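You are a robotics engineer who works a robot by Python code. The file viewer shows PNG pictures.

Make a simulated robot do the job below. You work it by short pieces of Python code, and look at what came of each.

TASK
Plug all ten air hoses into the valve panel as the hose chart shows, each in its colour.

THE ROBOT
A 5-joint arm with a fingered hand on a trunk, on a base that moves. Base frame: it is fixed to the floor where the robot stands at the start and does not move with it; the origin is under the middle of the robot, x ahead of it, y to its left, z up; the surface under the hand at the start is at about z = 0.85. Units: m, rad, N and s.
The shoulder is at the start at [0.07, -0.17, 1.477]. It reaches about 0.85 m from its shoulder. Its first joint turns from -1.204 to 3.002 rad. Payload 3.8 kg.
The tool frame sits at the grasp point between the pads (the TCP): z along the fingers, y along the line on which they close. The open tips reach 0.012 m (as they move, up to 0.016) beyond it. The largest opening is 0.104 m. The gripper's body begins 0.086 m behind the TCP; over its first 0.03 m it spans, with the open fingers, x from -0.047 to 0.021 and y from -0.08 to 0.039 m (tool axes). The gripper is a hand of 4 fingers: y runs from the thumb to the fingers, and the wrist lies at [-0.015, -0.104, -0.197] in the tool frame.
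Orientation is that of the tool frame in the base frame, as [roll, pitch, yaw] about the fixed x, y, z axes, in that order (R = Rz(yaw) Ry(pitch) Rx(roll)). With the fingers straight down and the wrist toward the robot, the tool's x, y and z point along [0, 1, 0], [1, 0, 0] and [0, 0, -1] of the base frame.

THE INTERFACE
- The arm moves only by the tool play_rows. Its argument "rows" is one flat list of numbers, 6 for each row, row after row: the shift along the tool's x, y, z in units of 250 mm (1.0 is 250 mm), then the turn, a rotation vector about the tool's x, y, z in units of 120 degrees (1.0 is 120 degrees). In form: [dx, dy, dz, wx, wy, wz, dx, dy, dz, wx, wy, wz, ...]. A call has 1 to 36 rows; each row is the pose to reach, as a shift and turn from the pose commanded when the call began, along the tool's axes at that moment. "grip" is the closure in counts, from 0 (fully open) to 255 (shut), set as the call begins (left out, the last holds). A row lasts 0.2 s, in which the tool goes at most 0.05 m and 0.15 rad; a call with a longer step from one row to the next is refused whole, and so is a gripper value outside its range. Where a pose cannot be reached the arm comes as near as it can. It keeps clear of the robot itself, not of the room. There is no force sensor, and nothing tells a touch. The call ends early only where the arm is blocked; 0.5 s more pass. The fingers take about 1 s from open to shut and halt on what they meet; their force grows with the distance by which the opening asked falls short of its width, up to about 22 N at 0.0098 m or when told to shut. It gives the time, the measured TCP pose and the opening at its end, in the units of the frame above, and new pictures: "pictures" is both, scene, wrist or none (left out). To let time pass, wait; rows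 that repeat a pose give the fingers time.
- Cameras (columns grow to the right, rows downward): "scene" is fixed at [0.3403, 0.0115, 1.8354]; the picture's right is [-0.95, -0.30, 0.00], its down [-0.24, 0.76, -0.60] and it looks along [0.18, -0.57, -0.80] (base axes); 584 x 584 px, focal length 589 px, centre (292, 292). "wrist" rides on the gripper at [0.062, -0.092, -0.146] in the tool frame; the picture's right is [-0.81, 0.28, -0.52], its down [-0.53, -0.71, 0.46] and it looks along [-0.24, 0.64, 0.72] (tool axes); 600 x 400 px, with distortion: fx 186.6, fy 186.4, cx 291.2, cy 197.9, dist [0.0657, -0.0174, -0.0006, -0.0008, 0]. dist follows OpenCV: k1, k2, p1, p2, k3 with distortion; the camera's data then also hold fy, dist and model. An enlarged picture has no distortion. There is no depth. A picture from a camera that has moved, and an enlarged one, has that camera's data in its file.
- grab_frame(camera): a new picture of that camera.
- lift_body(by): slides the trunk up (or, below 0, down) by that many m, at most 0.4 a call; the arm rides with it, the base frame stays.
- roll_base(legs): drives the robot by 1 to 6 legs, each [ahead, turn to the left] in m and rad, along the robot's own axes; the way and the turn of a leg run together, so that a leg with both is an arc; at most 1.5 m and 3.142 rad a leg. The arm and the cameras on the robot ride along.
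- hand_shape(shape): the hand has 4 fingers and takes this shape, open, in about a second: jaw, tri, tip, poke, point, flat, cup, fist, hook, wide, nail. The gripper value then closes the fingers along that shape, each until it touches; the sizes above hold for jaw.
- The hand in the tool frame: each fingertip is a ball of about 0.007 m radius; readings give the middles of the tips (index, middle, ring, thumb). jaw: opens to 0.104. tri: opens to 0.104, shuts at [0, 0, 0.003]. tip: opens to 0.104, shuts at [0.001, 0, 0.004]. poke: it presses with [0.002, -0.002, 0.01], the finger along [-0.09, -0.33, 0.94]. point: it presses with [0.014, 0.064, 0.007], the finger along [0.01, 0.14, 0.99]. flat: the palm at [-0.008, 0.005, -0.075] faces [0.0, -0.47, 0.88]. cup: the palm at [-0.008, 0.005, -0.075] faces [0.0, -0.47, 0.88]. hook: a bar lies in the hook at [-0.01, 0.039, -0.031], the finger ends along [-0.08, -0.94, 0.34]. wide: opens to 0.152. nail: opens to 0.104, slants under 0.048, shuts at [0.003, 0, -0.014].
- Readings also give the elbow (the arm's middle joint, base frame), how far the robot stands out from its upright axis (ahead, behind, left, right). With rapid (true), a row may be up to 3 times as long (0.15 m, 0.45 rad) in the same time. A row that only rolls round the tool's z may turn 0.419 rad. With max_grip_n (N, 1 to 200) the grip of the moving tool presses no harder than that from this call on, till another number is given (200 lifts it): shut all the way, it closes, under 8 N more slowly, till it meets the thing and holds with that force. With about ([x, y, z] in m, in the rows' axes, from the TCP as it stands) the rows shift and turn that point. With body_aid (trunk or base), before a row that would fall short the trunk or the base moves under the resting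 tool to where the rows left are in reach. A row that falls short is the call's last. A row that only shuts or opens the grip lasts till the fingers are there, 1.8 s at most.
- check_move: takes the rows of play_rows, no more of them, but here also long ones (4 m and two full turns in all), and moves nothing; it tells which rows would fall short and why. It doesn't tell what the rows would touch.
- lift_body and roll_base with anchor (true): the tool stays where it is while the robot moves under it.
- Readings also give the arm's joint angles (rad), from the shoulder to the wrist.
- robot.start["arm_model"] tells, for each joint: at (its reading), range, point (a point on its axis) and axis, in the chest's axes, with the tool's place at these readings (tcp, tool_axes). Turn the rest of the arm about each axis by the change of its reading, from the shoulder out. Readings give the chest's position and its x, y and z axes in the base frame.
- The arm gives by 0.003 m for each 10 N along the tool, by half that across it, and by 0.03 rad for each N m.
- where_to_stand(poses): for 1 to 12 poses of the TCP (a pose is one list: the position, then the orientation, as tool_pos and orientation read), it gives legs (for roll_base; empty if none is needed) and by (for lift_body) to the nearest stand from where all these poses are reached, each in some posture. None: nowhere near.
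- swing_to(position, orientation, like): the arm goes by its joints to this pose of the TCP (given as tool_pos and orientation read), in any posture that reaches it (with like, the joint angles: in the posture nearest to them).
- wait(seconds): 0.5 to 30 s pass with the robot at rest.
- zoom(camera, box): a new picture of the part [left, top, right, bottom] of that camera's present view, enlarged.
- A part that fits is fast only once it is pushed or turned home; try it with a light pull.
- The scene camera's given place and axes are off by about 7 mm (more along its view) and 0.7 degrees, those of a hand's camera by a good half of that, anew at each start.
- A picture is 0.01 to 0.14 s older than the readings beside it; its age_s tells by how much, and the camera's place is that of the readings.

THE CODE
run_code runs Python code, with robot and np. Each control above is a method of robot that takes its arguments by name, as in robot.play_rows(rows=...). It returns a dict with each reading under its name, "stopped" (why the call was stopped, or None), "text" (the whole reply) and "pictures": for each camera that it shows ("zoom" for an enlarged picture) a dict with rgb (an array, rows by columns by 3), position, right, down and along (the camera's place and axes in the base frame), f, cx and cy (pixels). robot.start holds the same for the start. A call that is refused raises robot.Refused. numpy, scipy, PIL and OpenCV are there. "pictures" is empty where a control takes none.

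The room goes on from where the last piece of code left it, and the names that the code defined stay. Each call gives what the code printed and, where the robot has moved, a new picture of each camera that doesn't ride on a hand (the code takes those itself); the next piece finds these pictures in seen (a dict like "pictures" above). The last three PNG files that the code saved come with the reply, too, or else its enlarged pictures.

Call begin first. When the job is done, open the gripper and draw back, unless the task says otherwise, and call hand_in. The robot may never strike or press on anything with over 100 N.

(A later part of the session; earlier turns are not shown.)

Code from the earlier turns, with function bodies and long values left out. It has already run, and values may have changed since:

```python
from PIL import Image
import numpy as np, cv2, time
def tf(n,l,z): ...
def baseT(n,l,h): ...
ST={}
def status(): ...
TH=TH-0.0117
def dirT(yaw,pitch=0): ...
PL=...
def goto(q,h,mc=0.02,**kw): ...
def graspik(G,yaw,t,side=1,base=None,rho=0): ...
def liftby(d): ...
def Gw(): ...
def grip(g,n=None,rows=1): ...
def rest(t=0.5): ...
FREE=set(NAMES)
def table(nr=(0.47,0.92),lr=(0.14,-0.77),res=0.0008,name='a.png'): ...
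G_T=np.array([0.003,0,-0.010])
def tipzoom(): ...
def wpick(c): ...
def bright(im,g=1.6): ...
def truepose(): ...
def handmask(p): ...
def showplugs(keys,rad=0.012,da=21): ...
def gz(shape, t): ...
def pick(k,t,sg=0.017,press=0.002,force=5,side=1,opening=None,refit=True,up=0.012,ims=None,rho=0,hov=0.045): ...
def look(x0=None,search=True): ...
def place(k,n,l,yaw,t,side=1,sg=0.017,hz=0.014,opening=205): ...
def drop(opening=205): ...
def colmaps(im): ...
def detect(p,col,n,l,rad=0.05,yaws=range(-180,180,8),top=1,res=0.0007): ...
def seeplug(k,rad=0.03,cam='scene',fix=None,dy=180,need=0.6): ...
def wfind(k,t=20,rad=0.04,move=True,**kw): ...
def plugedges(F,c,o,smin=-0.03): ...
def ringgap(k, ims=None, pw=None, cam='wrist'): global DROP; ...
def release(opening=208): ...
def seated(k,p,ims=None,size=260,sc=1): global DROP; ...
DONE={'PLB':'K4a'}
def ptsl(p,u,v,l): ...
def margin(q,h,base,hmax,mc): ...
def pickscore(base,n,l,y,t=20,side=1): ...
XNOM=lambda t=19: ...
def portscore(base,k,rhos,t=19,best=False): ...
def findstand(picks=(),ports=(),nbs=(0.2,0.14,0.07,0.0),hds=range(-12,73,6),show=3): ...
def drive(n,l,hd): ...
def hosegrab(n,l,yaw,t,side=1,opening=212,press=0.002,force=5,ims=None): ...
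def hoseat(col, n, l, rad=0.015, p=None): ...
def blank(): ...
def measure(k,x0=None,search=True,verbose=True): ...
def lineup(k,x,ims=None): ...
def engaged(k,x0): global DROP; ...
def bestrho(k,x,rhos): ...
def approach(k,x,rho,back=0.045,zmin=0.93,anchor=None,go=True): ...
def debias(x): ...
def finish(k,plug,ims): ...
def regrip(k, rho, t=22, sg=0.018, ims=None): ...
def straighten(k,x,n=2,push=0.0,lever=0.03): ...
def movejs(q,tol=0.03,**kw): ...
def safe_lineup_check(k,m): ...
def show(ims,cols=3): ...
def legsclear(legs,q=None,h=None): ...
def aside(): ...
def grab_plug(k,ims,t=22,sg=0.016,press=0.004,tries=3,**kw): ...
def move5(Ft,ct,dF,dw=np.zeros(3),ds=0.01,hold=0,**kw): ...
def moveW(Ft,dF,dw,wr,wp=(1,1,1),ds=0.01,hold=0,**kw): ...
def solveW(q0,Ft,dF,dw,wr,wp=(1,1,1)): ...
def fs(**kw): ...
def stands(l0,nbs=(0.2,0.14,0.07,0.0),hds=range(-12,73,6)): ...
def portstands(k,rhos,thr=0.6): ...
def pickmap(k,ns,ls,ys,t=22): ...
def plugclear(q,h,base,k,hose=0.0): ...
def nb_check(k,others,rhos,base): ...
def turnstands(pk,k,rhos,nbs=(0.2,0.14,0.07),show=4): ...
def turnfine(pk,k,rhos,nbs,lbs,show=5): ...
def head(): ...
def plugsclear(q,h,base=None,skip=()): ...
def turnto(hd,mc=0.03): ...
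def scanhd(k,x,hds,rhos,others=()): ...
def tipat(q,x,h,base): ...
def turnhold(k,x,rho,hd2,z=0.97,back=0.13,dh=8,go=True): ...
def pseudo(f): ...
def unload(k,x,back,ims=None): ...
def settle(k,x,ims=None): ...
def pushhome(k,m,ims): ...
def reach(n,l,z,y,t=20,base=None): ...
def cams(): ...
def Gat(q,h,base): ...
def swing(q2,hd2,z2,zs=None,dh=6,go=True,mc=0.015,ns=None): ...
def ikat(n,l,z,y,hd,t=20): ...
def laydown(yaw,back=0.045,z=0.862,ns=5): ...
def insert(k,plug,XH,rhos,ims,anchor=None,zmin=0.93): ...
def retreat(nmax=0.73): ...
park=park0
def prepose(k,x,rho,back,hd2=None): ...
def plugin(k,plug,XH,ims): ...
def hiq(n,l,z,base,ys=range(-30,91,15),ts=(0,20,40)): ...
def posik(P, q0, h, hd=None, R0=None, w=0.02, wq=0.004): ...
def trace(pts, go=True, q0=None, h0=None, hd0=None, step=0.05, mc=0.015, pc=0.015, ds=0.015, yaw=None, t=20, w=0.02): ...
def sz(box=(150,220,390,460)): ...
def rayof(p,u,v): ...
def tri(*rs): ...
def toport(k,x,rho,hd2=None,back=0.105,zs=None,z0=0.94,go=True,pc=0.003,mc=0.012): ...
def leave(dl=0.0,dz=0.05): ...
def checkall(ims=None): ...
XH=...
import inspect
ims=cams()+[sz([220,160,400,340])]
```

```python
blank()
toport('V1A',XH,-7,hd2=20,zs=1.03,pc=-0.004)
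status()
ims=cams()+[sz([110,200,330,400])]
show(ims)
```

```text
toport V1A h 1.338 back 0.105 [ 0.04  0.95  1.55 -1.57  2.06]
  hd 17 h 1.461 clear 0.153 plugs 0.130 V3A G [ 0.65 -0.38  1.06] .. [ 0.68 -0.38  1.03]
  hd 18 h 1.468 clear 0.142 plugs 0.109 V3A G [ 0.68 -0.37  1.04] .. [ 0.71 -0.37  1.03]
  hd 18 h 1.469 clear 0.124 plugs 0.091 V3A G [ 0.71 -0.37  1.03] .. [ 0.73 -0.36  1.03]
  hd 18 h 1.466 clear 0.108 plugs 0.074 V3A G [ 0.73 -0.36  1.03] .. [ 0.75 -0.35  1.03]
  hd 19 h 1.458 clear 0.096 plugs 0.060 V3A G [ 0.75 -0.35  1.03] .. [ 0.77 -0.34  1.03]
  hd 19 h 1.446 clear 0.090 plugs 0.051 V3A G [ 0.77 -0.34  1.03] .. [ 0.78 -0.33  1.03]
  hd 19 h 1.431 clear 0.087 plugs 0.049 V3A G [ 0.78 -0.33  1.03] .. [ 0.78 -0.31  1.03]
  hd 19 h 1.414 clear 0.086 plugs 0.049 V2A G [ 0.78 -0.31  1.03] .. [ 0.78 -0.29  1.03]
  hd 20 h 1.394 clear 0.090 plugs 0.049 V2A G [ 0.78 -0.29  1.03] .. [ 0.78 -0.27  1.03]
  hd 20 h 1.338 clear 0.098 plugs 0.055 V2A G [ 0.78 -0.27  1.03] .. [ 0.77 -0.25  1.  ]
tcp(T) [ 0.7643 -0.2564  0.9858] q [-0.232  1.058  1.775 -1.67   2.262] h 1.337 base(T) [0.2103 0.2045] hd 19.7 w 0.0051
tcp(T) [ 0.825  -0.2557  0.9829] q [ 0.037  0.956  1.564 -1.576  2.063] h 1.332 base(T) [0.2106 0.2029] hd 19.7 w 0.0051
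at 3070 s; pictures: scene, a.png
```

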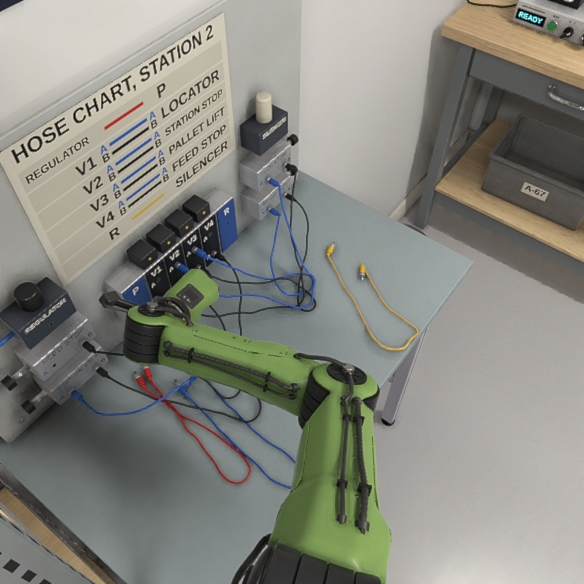

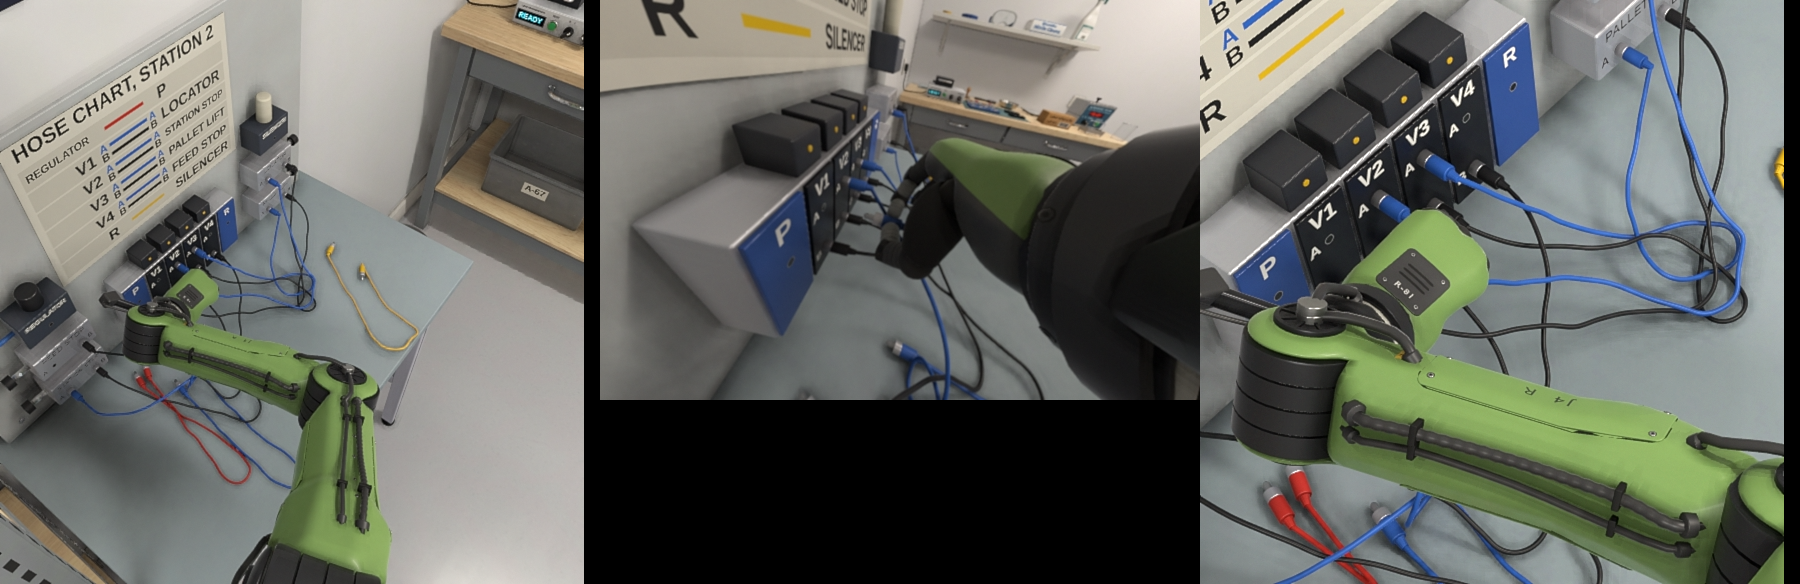

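```python
blank()
ims=[]
try:
    plugin('V1A','B4b',XH,ims)
finally:
    show(ims[-6:])
```

```text
tip [-36.3  -4.1  -1.3] yaw 1.5 pit 3.7 | t 20.1 s -4.8 at -16.8 y 0.5 out 1.0 rms 0.10 u 0.84 w 5.1 | loc 12
 tip [-16.    0.1   0.4] yaw 0.4 pit 1.4 | t 18.7 s -4.9 at -16.9 y 0.5 out 1.3 rms 0.08 u 0.80 w 5.1 | loc 6
 tip [-9.7 -2.8 -0.3] yaw -6.7 pit -1.3 | t 21.3 s 1.8 at -16.8 y 0.4 out 1.0 rms 0.08 u 0.86 w 5.2 | loc 5
 tip [-4.4 -0.2  1. ] yaw -2.4 pit 0.2 | t 20.5 s 1.6 at -16.8 y -0.0 out 0.5 rms 0.15 u 0.85 w 5.2 | loc 3
 clearance when home ('reg', 0.017)
 F [-5.6 -0.5 -0.7] yaw 0.2 pit 0.2 G [-21.2   0.5   0.3] | t 19.8 at -15.6 out 1.3 rms 0.08 u 0.81 w 4.5 | loc 2
 F [-3.1 -2.1 -0.1] yaw 2.0 pit -0.8 G [-16.5  -1.5   1.5] | t 20.4 at -13.5 out 1.6 rms 0.10 u 0.69 w 4.7 | loc 0
 F [-0.1  0.7 -0.5] yaw -0.0 pit -0.3 G [-13.3   1.8   1.1] | t 20.3 at -13.2 out 1.7 rms 0.06 u 0.71 w 4.7 | loc 0
   (np.float64(0.11), 23.6, array([ 0.4, -0.4]))
 cmd 20.0 slip 1.6
   unload (np.float64(-0.28), 24.2, array([ 0.4, -0.1]))
   unload (np.float64(-1.35), 18.9, array([1.6, 1.1]))
   unloaded (np.float64(-0.67), 24.0, array([ 0., -0.]))
V1A seated: gap -0.08 off [0.1 0. ] ang [-1.2 -0.9] rms 0.11 used 0.95 loc 9
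at 3088 s; pictures: scene, a.png
```

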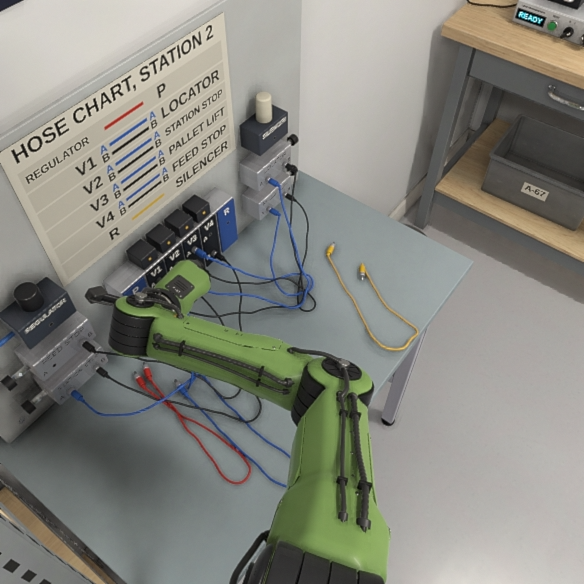

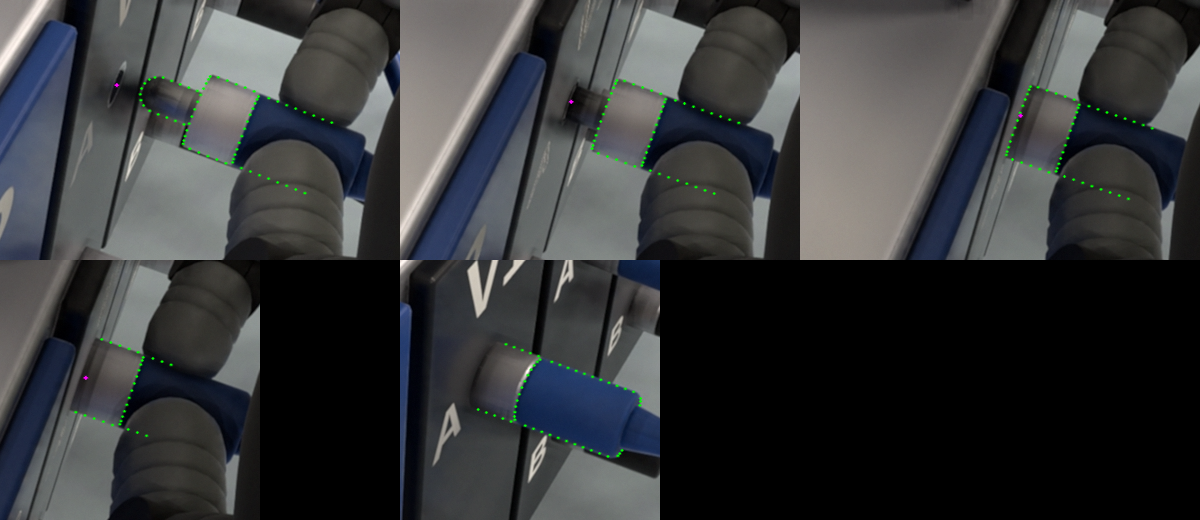

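```python
blank()
leave()
turnto(5)
```

```text
to [ 0.73 -0.24  1.07  1.39 19.69] q [-0.24  1.07  1.88 -1.89  2.16] err 0.000 clear 0.046 reg plugs 0.028 V1A yaw 4 tilt 29
tcp(T) [ 0.4737 -0.351   1.0065] q [-0.99   1.292  1.911 -1.264  2.19 ] h 1.472 base(T) [0.2113 0.2032] hd 5.3 w 0.0194
at 3099 s; pictures: scene, a.png
```

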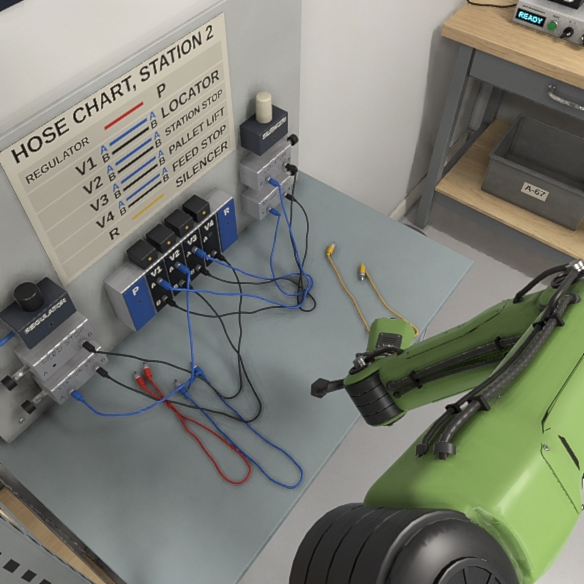

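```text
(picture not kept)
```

```python
im=table((0.47,0.90),(0.10,-0.45),0.0005,'a.png')
show([sz([110,345,230,445])],1) if False else None
Image.fromarray(sz([120,345,240,445])).save('b.png')
print(im.shape)
```

```text
(861, 1101, 3)
at 3099 s; pictures: a.png, b.png
```

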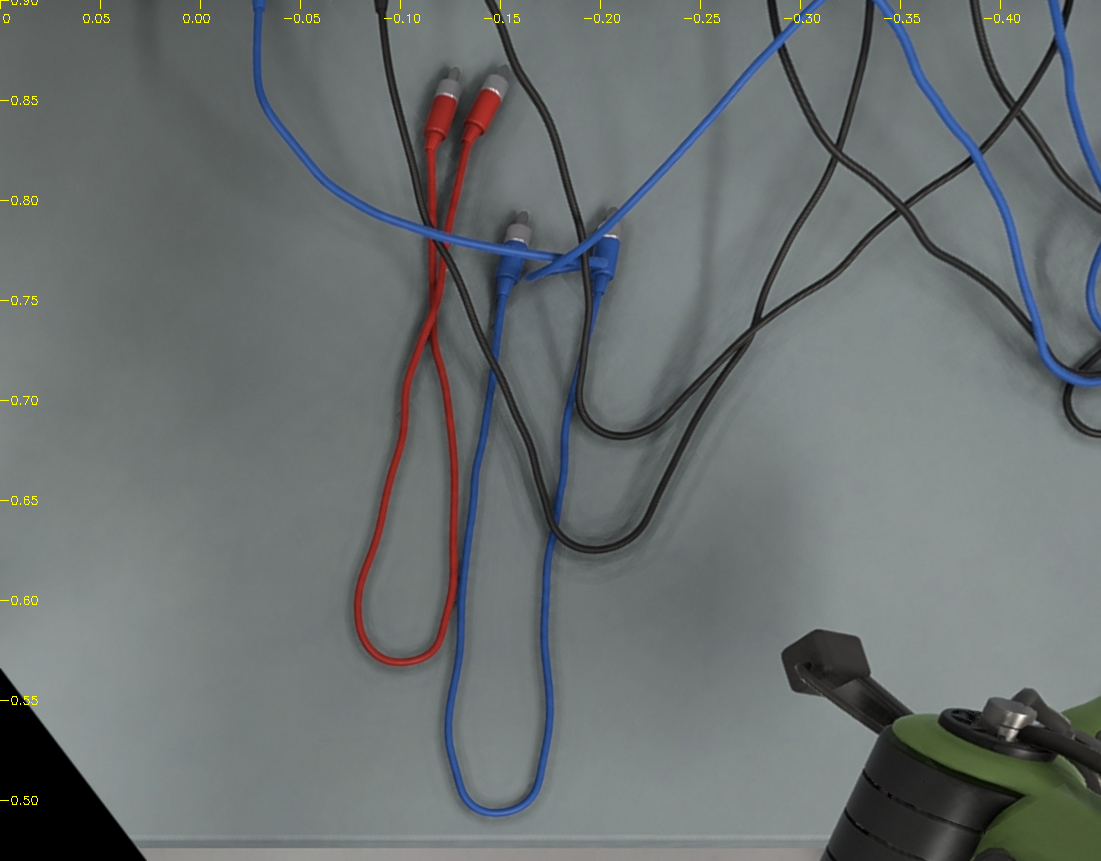

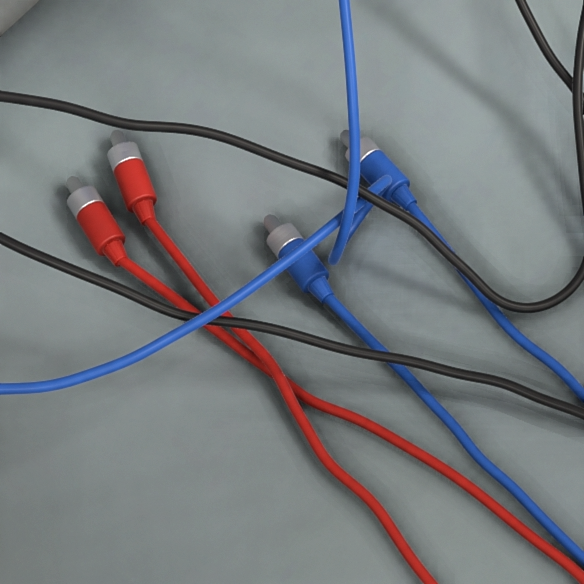

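```python
blank()
im=table((0.47,0.90),(-0.30,-0.77),0.0005,'a.png')
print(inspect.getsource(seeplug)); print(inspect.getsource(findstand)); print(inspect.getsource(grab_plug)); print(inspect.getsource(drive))
print({k:np.round(v,3) for k,v in PL.items() if k[0] in 'YR' or k[:2]=='B2'})
```

```text
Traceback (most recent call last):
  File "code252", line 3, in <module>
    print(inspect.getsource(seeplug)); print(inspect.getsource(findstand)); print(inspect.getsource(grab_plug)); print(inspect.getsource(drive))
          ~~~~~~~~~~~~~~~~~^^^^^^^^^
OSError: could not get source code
at 3099 s; pictures: a.png
```

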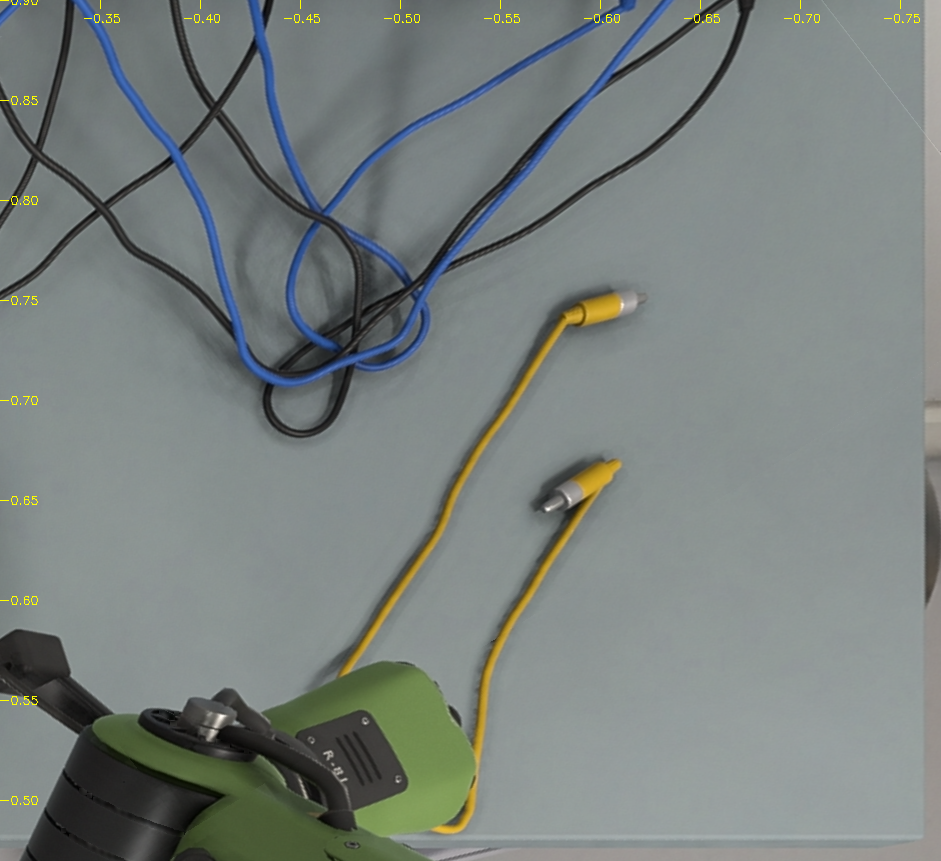

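```python
blank()
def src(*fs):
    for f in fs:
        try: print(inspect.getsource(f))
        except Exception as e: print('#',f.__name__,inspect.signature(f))
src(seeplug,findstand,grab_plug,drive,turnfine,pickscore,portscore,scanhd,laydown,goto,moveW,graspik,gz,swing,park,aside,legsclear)
```

```text
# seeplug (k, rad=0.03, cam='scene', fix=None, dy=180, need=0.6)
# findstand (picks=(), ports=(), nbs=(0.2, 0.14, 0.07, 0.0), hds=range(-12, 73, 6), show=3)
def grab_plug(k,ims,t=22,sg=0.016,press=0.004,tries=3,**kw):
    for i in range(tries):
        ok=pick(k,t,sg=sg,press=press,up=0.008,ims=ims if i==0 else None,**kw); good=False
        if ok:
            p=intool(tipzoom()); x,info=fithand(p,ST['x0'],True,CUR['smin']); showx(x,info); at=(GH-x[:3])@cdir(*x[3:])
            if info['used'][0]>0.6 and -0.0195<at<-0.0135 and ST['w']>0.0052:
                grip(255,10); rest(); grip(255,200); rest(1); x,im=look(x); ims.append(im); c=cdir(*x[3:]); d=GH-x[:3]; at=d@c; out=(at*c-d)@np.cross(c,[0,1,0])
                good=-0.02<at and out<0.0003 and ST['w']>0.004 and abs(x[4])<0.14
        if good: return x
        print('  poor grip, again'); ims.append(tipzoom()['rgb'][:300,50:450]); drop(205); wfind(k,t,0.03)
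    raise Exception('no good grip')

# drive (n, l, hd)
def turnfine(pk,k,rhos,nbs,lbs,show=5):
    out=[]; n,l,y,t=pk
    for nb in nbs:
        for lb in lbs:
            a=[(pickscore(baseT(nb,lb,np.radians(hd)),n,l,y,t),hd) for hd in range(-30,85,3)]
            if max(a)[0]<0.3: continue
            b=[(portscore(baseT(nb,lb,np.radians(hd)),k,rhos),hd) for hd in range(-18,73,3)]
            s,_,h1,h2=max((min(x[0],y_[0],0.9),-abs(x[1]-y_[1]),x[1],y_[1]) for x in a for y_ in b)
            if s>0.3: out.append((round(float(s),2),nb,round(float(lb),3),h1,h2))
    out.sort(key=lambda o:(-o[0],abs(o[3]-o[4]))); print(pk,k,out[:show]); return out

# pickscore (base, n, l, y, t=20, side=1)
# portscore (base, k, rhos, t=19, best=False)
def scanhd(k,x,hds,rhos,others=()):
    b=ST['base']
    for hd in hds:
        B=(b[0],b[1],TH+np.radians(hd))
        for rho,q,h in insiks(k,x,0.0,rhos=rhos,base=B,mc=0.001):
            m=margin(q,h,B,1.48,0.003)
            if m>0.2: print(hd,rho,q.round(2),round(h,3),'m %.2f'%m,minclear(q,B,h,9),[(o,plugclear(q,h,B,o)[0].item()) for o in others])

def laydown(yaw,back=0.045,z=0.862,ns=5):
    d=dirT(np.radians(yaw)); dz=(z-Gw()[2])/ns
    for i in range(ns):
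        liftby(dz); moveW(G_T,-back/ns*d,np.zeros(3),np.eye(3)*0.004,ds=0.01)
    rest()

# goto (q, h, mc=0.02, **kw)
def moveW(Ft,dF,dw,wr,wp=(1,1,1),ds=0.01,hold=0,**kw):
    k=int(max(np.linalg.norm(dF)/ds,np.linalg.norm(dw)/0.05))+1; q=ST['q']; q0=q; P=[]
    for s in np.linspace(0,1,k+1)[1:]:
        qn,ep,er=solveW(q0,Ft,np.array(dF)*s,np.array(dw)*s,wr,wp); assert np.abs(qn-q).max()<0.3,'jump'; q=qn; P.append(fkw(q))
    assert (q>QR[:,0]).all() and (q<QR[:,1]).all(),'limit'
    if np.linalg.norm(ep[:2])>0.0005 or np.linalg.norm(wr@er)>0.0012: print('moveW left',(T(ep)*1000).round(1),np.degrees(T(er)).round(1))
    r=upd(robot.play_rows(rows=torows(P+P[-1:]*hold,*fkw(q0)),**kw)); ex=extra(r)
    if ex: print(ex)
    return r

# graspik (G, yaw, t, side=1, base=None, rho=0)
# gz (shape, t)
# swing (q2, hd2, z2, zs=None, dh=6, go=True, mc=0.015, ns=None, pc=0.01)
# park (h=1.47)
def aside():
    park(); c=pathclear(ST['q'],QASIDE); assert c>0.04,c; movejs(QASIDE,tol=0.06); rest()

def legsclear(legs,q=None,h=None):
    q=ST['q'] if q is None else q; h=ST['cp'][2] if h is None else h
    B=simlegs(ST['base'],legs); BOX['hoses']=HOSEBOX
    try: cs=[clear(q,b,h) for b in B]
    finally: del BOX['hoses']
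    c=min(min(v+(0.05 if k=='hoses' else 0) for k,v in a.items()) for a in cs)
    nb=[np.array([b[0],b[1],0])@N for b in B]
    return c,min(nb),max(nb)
at 3099 s; pictures: a.png
```

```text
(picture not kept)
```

```python
blank()
PL['Y1a']=(0.747,-0.60,-75)
print(seeplug('Y1a',0.02)); print(PL['Y1a'])
import time
for y in (-75,-60,-45,-20,0):
    t0=time.time(); print(y,findstand(picks=[(0.76,-0.595,y,22)],show=2),time.time()-t0)
```

```text
Y1a scene (0.7433,-0.5947,-75.6) det 2.09 rms 0.14 used 0.74
(array([ 0.4895, -0.8323,  0.8561]), array([-0.1018, -0.9948,  0.    ]), array([[[132, 141, 139],
        [132, 141, 139],
        [132, 140, 139],
        ...,
        [135, 143, 144],
        [136, 144, 144],
        [137, 144, 145]],

       [[133, 142, 140],
        [133, 142, 140],
        [132, 140, 139],
        ...,
        [135, 143, 143],
        [135, 143, 143],
        [136, 144, 143]],

       [[132, 142, 140],
        [133, 142, 140],
        [133, 142, 140],
        ...,
        [135, 143, 142],
        [136, 144, 143],
        [135, 144, 142]],

       ...,

       [[128, 138, 136],
        [128, 137, 136],
        [129, 137, 137],
        ...,
        [135, 144, 142],
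        [136, 144, 143],
        [136, 144, 143]],

       [[128, 137, 136],
        [128, 137, 136],
        [129, 137, 137],
        ...,
        [135, 144, 143],
        [135, 144, 142],
        [137, 144, 143]],

       [[127, 135, 134],
        [127, 135, 134],
        [127, 135, 135],
        ...,
        [135, 143, 143],
        [135, 144, 143],
        [136, 144, 142]]], shape=(300, 300, 3), dtype=uint8))
(np.float64(0.7433400326109174), np.float64(-0.5946666354874692), np.float64(-75.57456859900606))
current -1.00 of 0 []
-75 (-1, None) 0.705312967300415
current -1.00 of 23 [(0.58, 0.2, -0.15, 24), (0.5, 0.2, -0.11, 24)]
-60 (-1, (0.58, 0.2, -0.15, 24)) 0.7542257308959961
current -1.00 of 45 [(0.87, 0.2, -0.07, 18), (0.88, 0.2, -0.15, 24)]
-45 (-1, (0.87, 0.2, -0.07, 18)) 0.7901675701141357
current -1.00 of 116 [(0.98, 0.2, 0.05, 6), (1.0, 0.2, 0.01, 6)]
-20 (-1, (0.98, 0.2, 0.05, 6)) 0.8445339202880859
current -1.00 of 176 [(0.96, 0.2, 0.01, 0), (1.0, 0.2, -0.03, 6)]
0 (-1, (0.96, 0.2, 0.01, 0)) 0.8914692401885986
at 3099 s; pictures: a.png
```

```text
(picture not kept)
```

```python
blank()
out=[]
for y in (-75.6,-70):
  for t in (16,22,28):
    best=[]
    for nb in (0.14,0.2,0.23):
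        for lb in np.arange(-0.45,0.0,0.05):
            for hd in range(0,85,6):
                s=pickscore(baseT(nb,lb,np.radians(hd)),0.7433,-0.5947,y,t)
                if s>0: best.append((round(float(s),2),nb,round(float(lb),2),hd))
    best.sort(reverse=True); print(y,t,best[:4])
for y in (-45,-35,-25):
    print(y); findstand(picks=[(0.755,-0.59,y,22)],ports=[('SIL',[-5,0,5,10,15])],show=4)
```

```text
-75.6 16 [(0.45, 0.23, -0.2, 18), (0.17, 0.23, -0.15, 18), (0.13, 0.23, -0.25, 18), (0.07, 0.23, -0.05, 18)]
-75.6 22 [(0.51, 0.23, -0.1, 18), (0.44, 0.23, -0.05, 18), (0.23, 0.2, -0.2, 24), (0.22, 0.23, -0.15, 18)]
-75.6 28 [(0.47, 0.2, -0.1, 24), (0.31, 0.2, -0.05, 24), (0.3, 0.23, -0.05, 18), (0.22, 0.2, -0.15, 24)]
-70 16 [(0.47, 0.23, -0.15, 18), (0.37, 0.23, -0.2, 18), (0.28, 0.2, -0.25, 24), (0.22, 0.2, -0.1, 18)]
-70 22 [(0.63, 0.23, -0.1, 18), (0.5, 0.23, -0.05, 18), (0.4, 0.2, -0.2, 24), (0.32, 0.2, -0.15, 24)]
-70 28 [(0.59, 0.2, -0.1, 24), (0.57, 0.23, -0.05, 18), (0.4, 0.14, -0.1, 30), (0.4, 0.14, -0.15, 30)]
-45
current -1.00 of 24 [(0.74, 0.14, -0.07, 24), (0.72, 0.2, -0.03, 18), (0.61, 0.14, -0.11, 24), (0.61, 0.2, 0.01, 18)]
-35
current -1.00 of 38 [(0.83, 0.2, -0.03, 12), (0.82, 0.14, -0.11, 24), (0.77, 0.07, -0.23, 36), (0.71, 0.2, -0.03, 18)]
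-25
current -1.00 of 46 [(1.0, 0.2, -0.03, 12), (0.82, 0.14, -0.11, 24), (0.76, 0.14, -0.11, 18), (0.8, 0.07, -0.23, 36)]
at 3099 s; pictures: a.png
```

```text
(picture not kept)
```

```python
blank()
drive(0.2,-0.03,12)
status()
```

```text
legs [[0.0, 0.257], [-0.347, 0.0], [0.0, -0.698], [0.335, 0.0], [0.0, 0.559]] 0.14212536814430973
tcp(T) [ 0.5235 -0.5399  1.007 ] q [-0.986  1.29   1.909 -1.265  2.187] h 1.472 base(T) [ 0.1857 -0.0279] hd 13.1 w 0.0194
tcp(T) [ 0.5235 -0.5399  1.007 ] q [-0.986  1.29   1.909 -1.265  2.187] h 1.472 base(T) [ 0.1857 -0.0279] hd 13.1 w 0.0194
at 3108 s; pictures: scene, a.png
```

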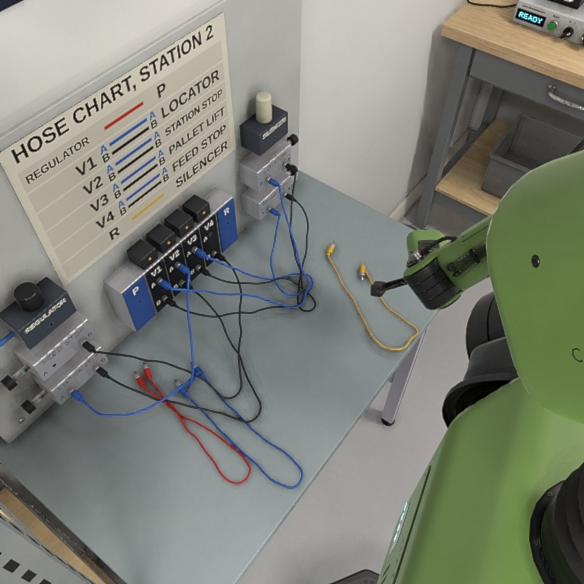

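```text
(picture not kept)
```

```python
blank()
def nudge(pts,yaw,t=22,ims=None,dz=0.002):
    tr=np.radians(t); z0=gz(ST['r']['shape'],tr); G=tf(*pts[0],z0)
    q,h=graspik(G,np.radians(yaw),tr,1); goto(q,h+0.04,mc=0.012,grip=245,max_grip_n=5)
    liftby(z0+0.014-Gw()[2]); rest()
    W=wpick(dirT(np.radians(yaw)))
    moveW(G_T,(G-Gw())*[1,1,0],np.zeros(3),W,(1,1,0.3)); rest()
    if ims is not None: ims.append(bright(tipzoom()['rgb'],1.3))
    liftby(z0+dz-Gw()[2]); rest()
    for p in pts[1:]:
        moveW(G_T,(tf(*p,z0+dz)-Gw()),np.zeros(3),W*0.3,(1,1,1),ds=0.004)
    rest()
    if ims is not None: ims.append(bright(tipzoom()['rgb'],1.3))
    liftby(0.04); rest()
piv=np.array([0.739,-0.578]); pts=[]
for a,o in ((-76,0.027),(-76,0.015),(-60,0.015),(-45,0.015),(-30,0.016),(-18,0.016)):
    a=np.radians(a); pts.append(piv+0.028*np.array([np.cos(a),np.sin(a)])-o*np.array([-np.sin(a),np.cos(a)]))
print(np.round(pts,3), pickscore(ST['base'],*pts[0],-20,22), pickscore(ST['base'],*pts[-1],-20,22))
ims=[]
nudge(pts,-20,ims=ims)
ims.append(sz([300,210,400,310])); ims.append(cams()[1])
show(ims,2)
```

```text
[[ 0.72  -0.612]
 [ 0.731 -0.609]
 [ 0.74  -0.61 ]
 [ 0.748 -0.608]
 [ 0.755 -0.606]
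 [ 0.761 -0.602]] 1.0 1.0
at 3124 s; pictures: scene, a.png
```

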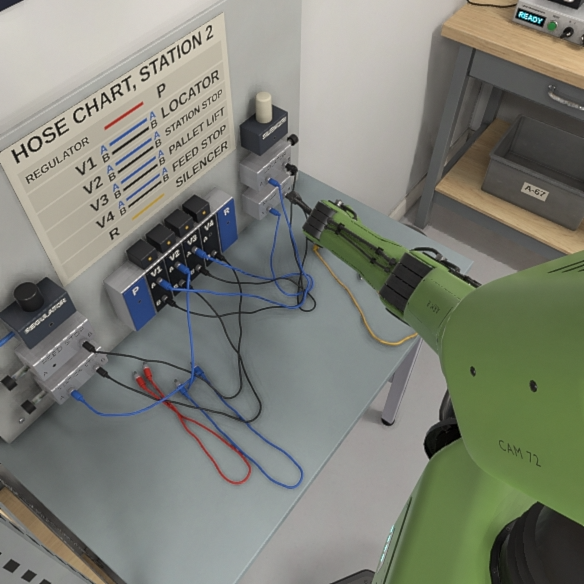

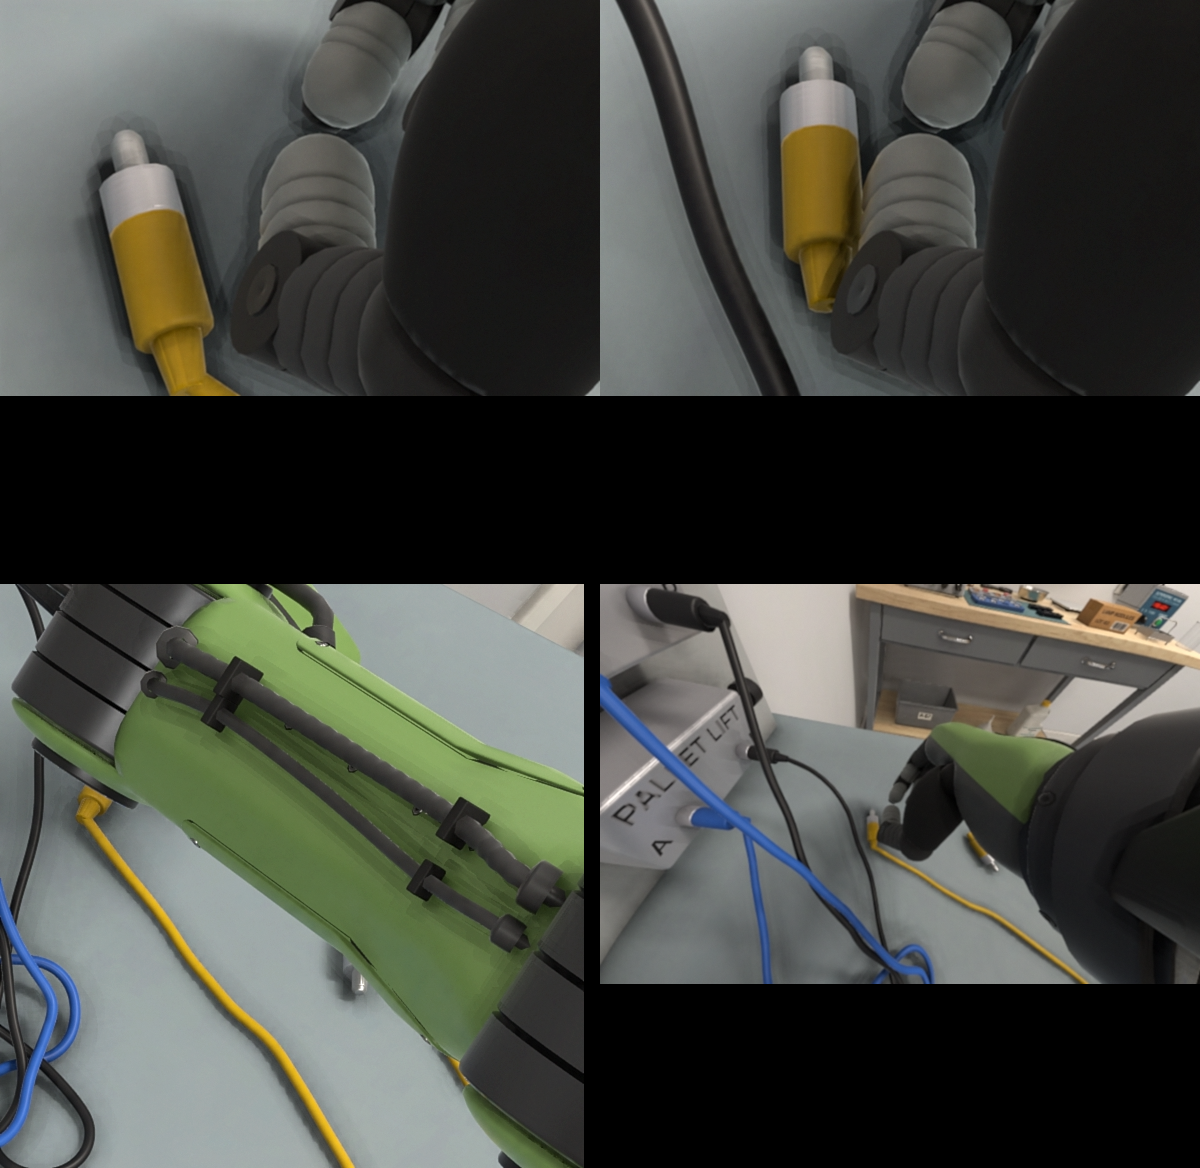

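```python
blank()
grip(205,200); park()
im=table((0.47,0.90),(-0.30,-0.77),0.0005,'a.png')
```

```text
at 3130 s; pictures: scene, a.png
```

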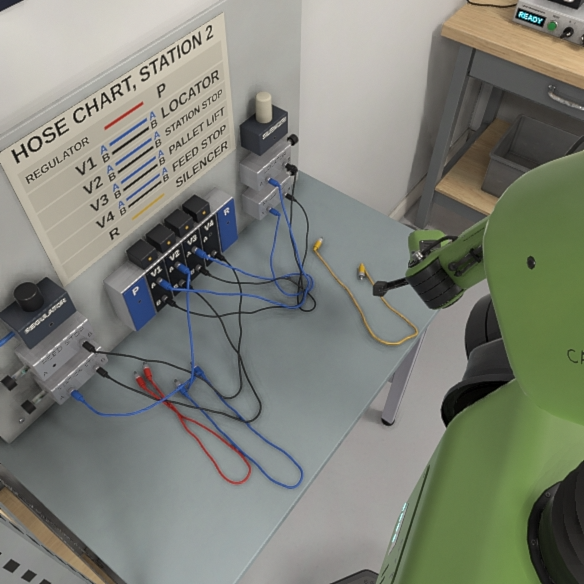

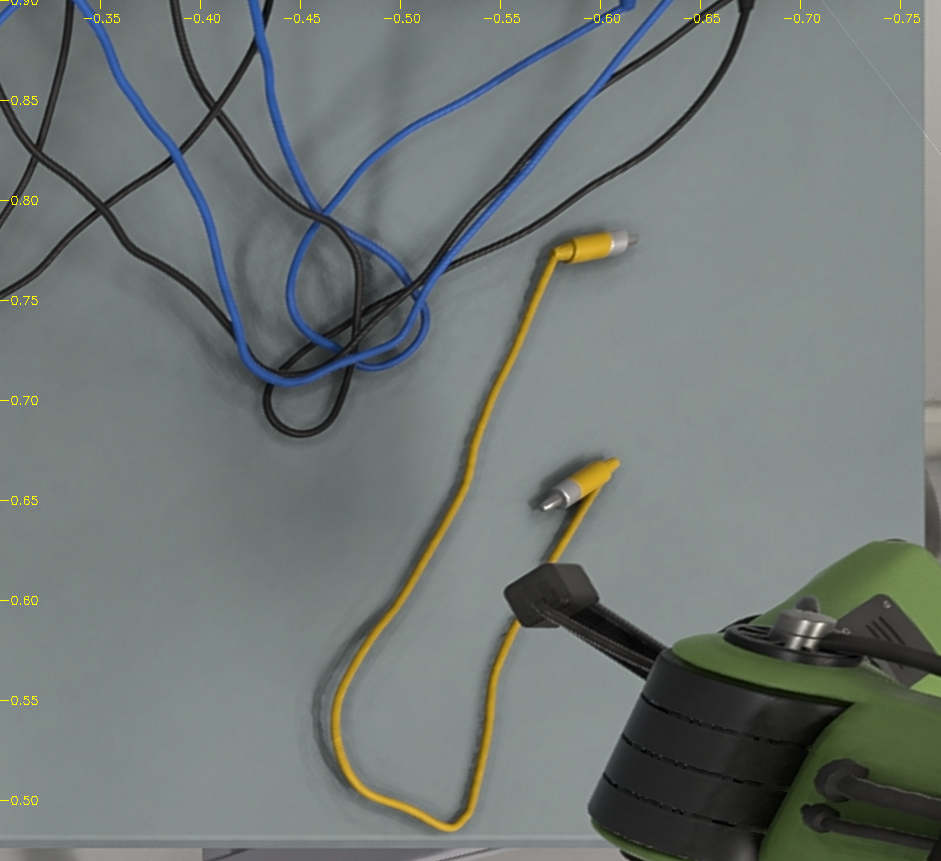

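```python
blank()
ims=[]
print(pickscore(ST['base'],0.60,-0.565,-30,22),pickscore(ST['base'],0.60,-0.565,-22,22),pickscore(ST['base'],0.62,-0.63,-15,22))
hosegrab(0.598,-0.563,-27,22,opening=210,ims=ims)
grip(255,12); rest()
trace([(0.61,-0.57,0.92,None,None),(0.63,-0.60,1.01,1.48,None)],mc=0.002,w=0.01,step=0.03)
status()
ims+=[cams()[1],sz([280,200,440,360])]
show(ims,2)
```

```text
0.17758404566005823 0.2069149685635689 -0.1672690163625886
hose width 0.0001
  to [ 0.61 -0.57  0.92  1.43 13.08] q [-0.24  0.8   1.38 -1.38  2.5 ] err 0.000 clear 0.005 table plugs 0.180 LOA yaw -25 tilt 25
  to [ 0.63 -0.6   1.01  1.48 13.08] q [-0.22  0.88  1.37 -1.42  2.48] err 0.000 clear 0.076 table plugs 0.173 LOA yaw -23 tilt 28
tcp(T) [ 0.6296 -0.6012  1.0001] q [-0.213  0.878  1.374 -1.421  2.478] h 1.480 base(T) [ 0.1874 -0.0262] hd 13.1 w 0.0001
at 3154 s; pictures: scene, a.png
```

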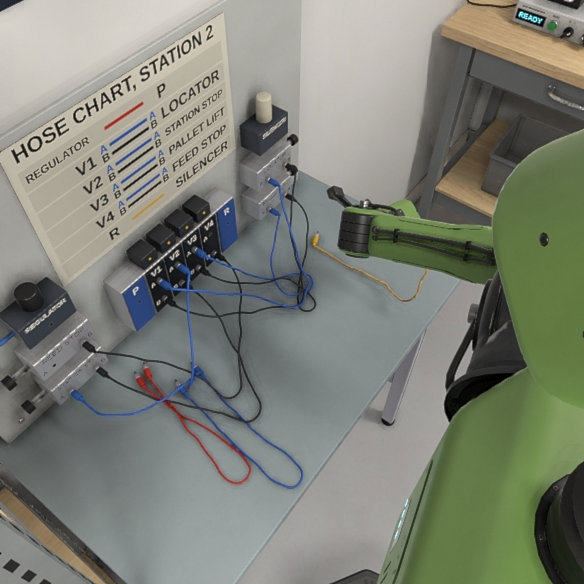

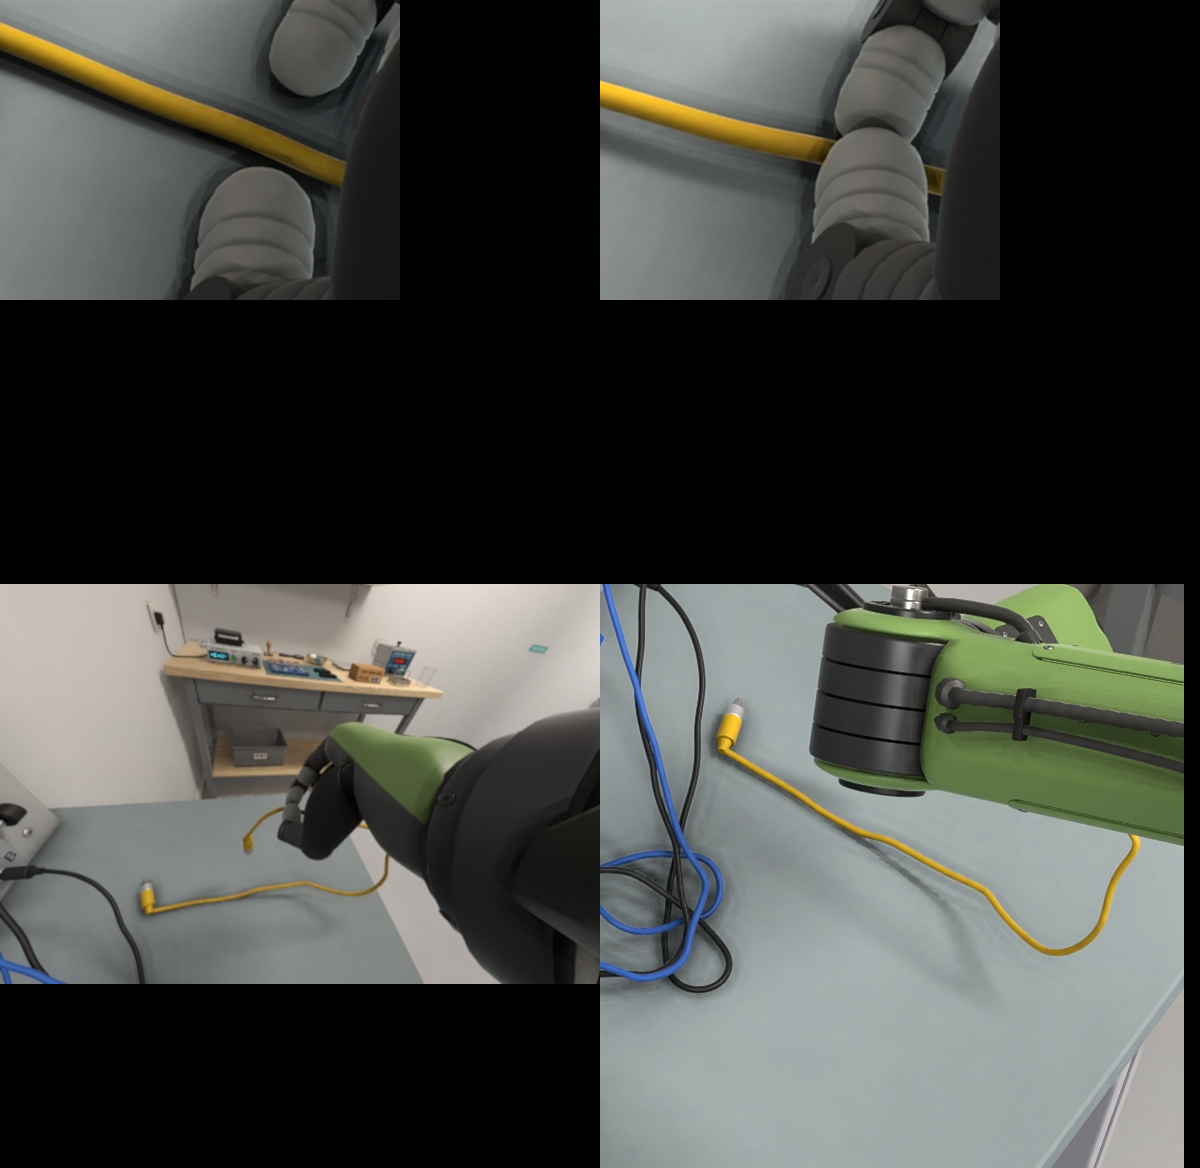

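```python
blank()
print(pickscore(ST['base'],0.73,-0.655,-20,22),pickscore(ST['base'],0.73,-0.655,-5,22),portscore(ST['base'],'SIL',[-5,0,5,10,15]))
ims=[]
trace([(0.715,-0.65,0.99,1.46,None)],mc=0.002,w=0.01,step=0.03,yaw=-20,t=22)
ims.append(cams()[1])
trace([(0.695,-0.645,0.94,1.42,None)],mc=0.002,w=0.01,step=0.02,yaw=-20,t=22)
ims.append(cams()[1])
trace([(0.63,-0.625,0.864,1.36,None)],mc=0.002,w=0.01,step=0.015,yaw=-20,t=22)
ims.append(cams()[1]); status()
show(ims,2)
```

```text
0.42491610263351604 -1 1.0
  to [ 0.72 -0.65  0.99  1.46 13.08] q [ 0.17  0.85  0.87 -1.06  2.14] err 0.000 clear 0.121 sil plugs 0.093 LOB yaw -19 tilt 26
  to [ 0.7  -0.64  0.94  1.42 13.09] q [ 0.14  0.84  0.9  -1.13  2.13] err 0.000 clear 0.084 table plugs 0.094 LOB yaw -19 tilt 23
  to [ 0.63 -0.62  0.86  1.36 13.08] q [-0.2   0.87  1.22 -1.2   2.39] err 0.000 clear 0.007 table plugs 0.096 LOA yaw -17 tilt 26
tcp(T) [ 0.6325 -0.6292  0.8529] q [-0.206  0.878  1.223 -1.208  2.391] h 1.358 base(T) [ 0.1878 -0.0272] hd 13.1 w 0.0001
at 3185 s; pictures: scene, a.png
```

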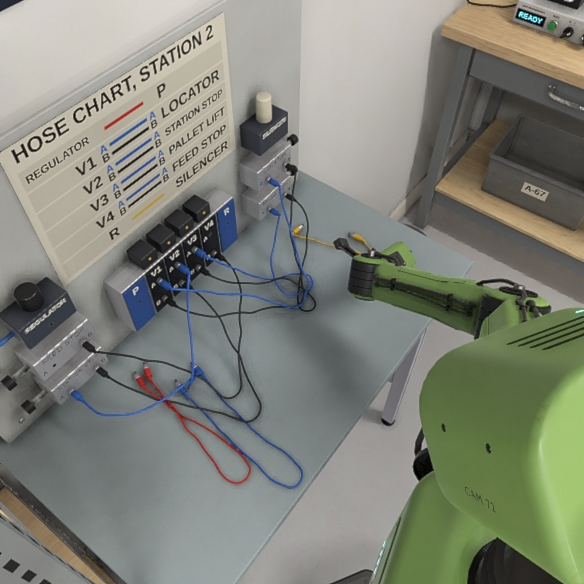

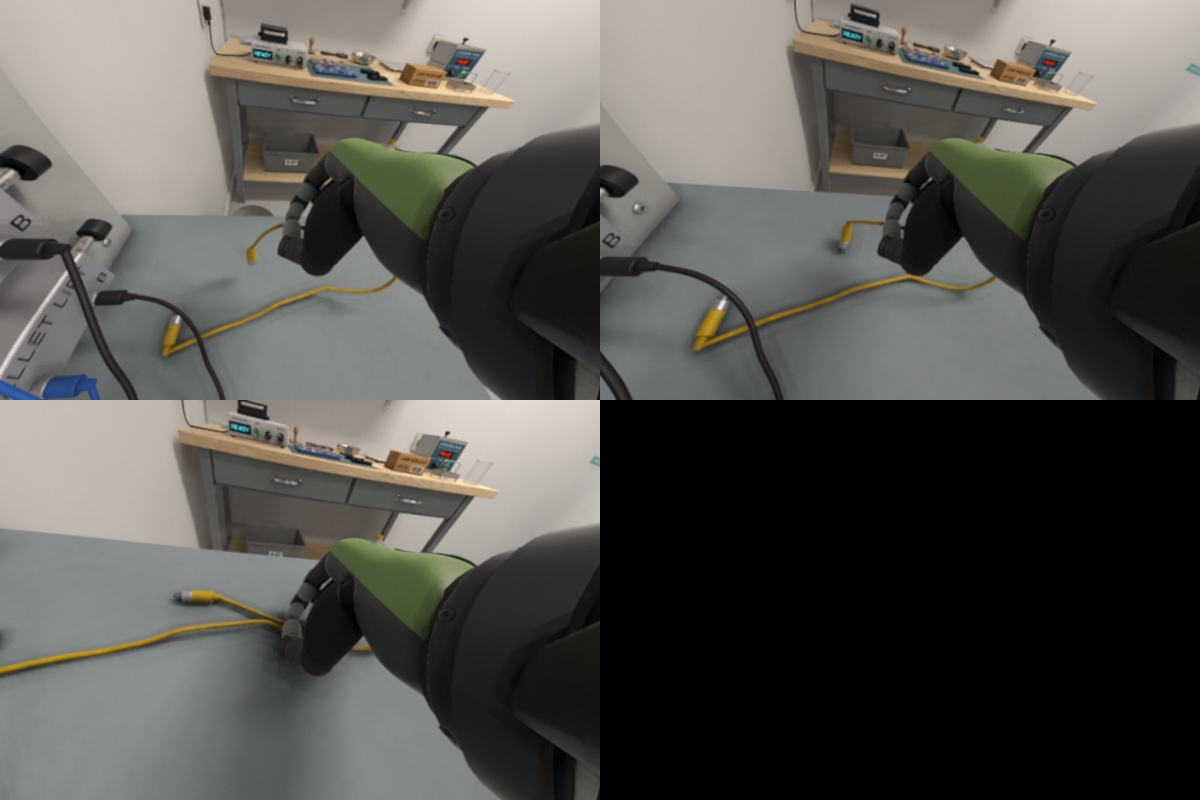

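```python
blank()
grip(205,200); rest(); liftby(0.06); park()
im=table((0.47,0.90),(-0.30,-0.77),0.0005,'a.png')
```

```text
at 3193 s; pictures: scene, a.png
```

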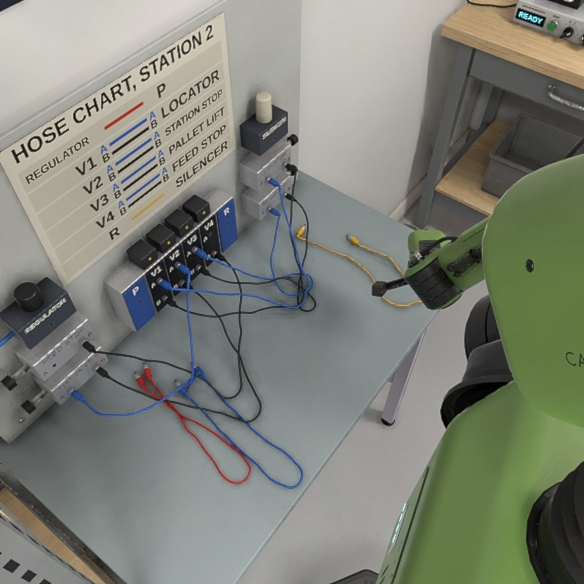

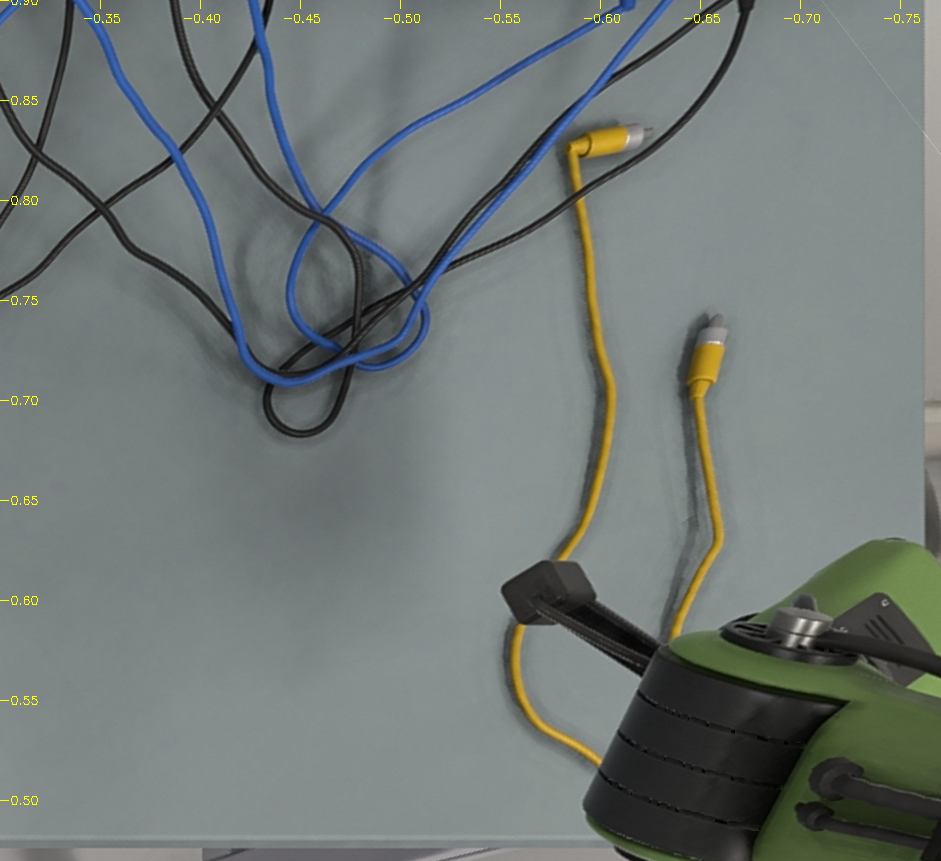

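```python
blank()
PL['Y1b']=(0.715,-0.648,-12); seeplug('Y1b',0.02); n,l,y=PL['Y1b']; b=ST['base']
for hd in range(0,25,3):
    B=(b[0],b[1],TH+np.radians(hd)); print(hd,round(pickscore(B,n,l,y,22),2),round(portscore(B,'SIL',[-5,0,5,10,15]),2))
```

```text
Y1b scene (0.7156,-0.6497,-15.1) det 2.08 rms 0.12 used 0.85
0 1.0 -1
3 1.0 -1
6 1.0 -1
9 0.83 0.74
12 0.43 1.0
15 0.01 1.0
18 -1 1.0
21 -1 0.93
24 -1 0.75
at 3193 s; pictures: a.png
```

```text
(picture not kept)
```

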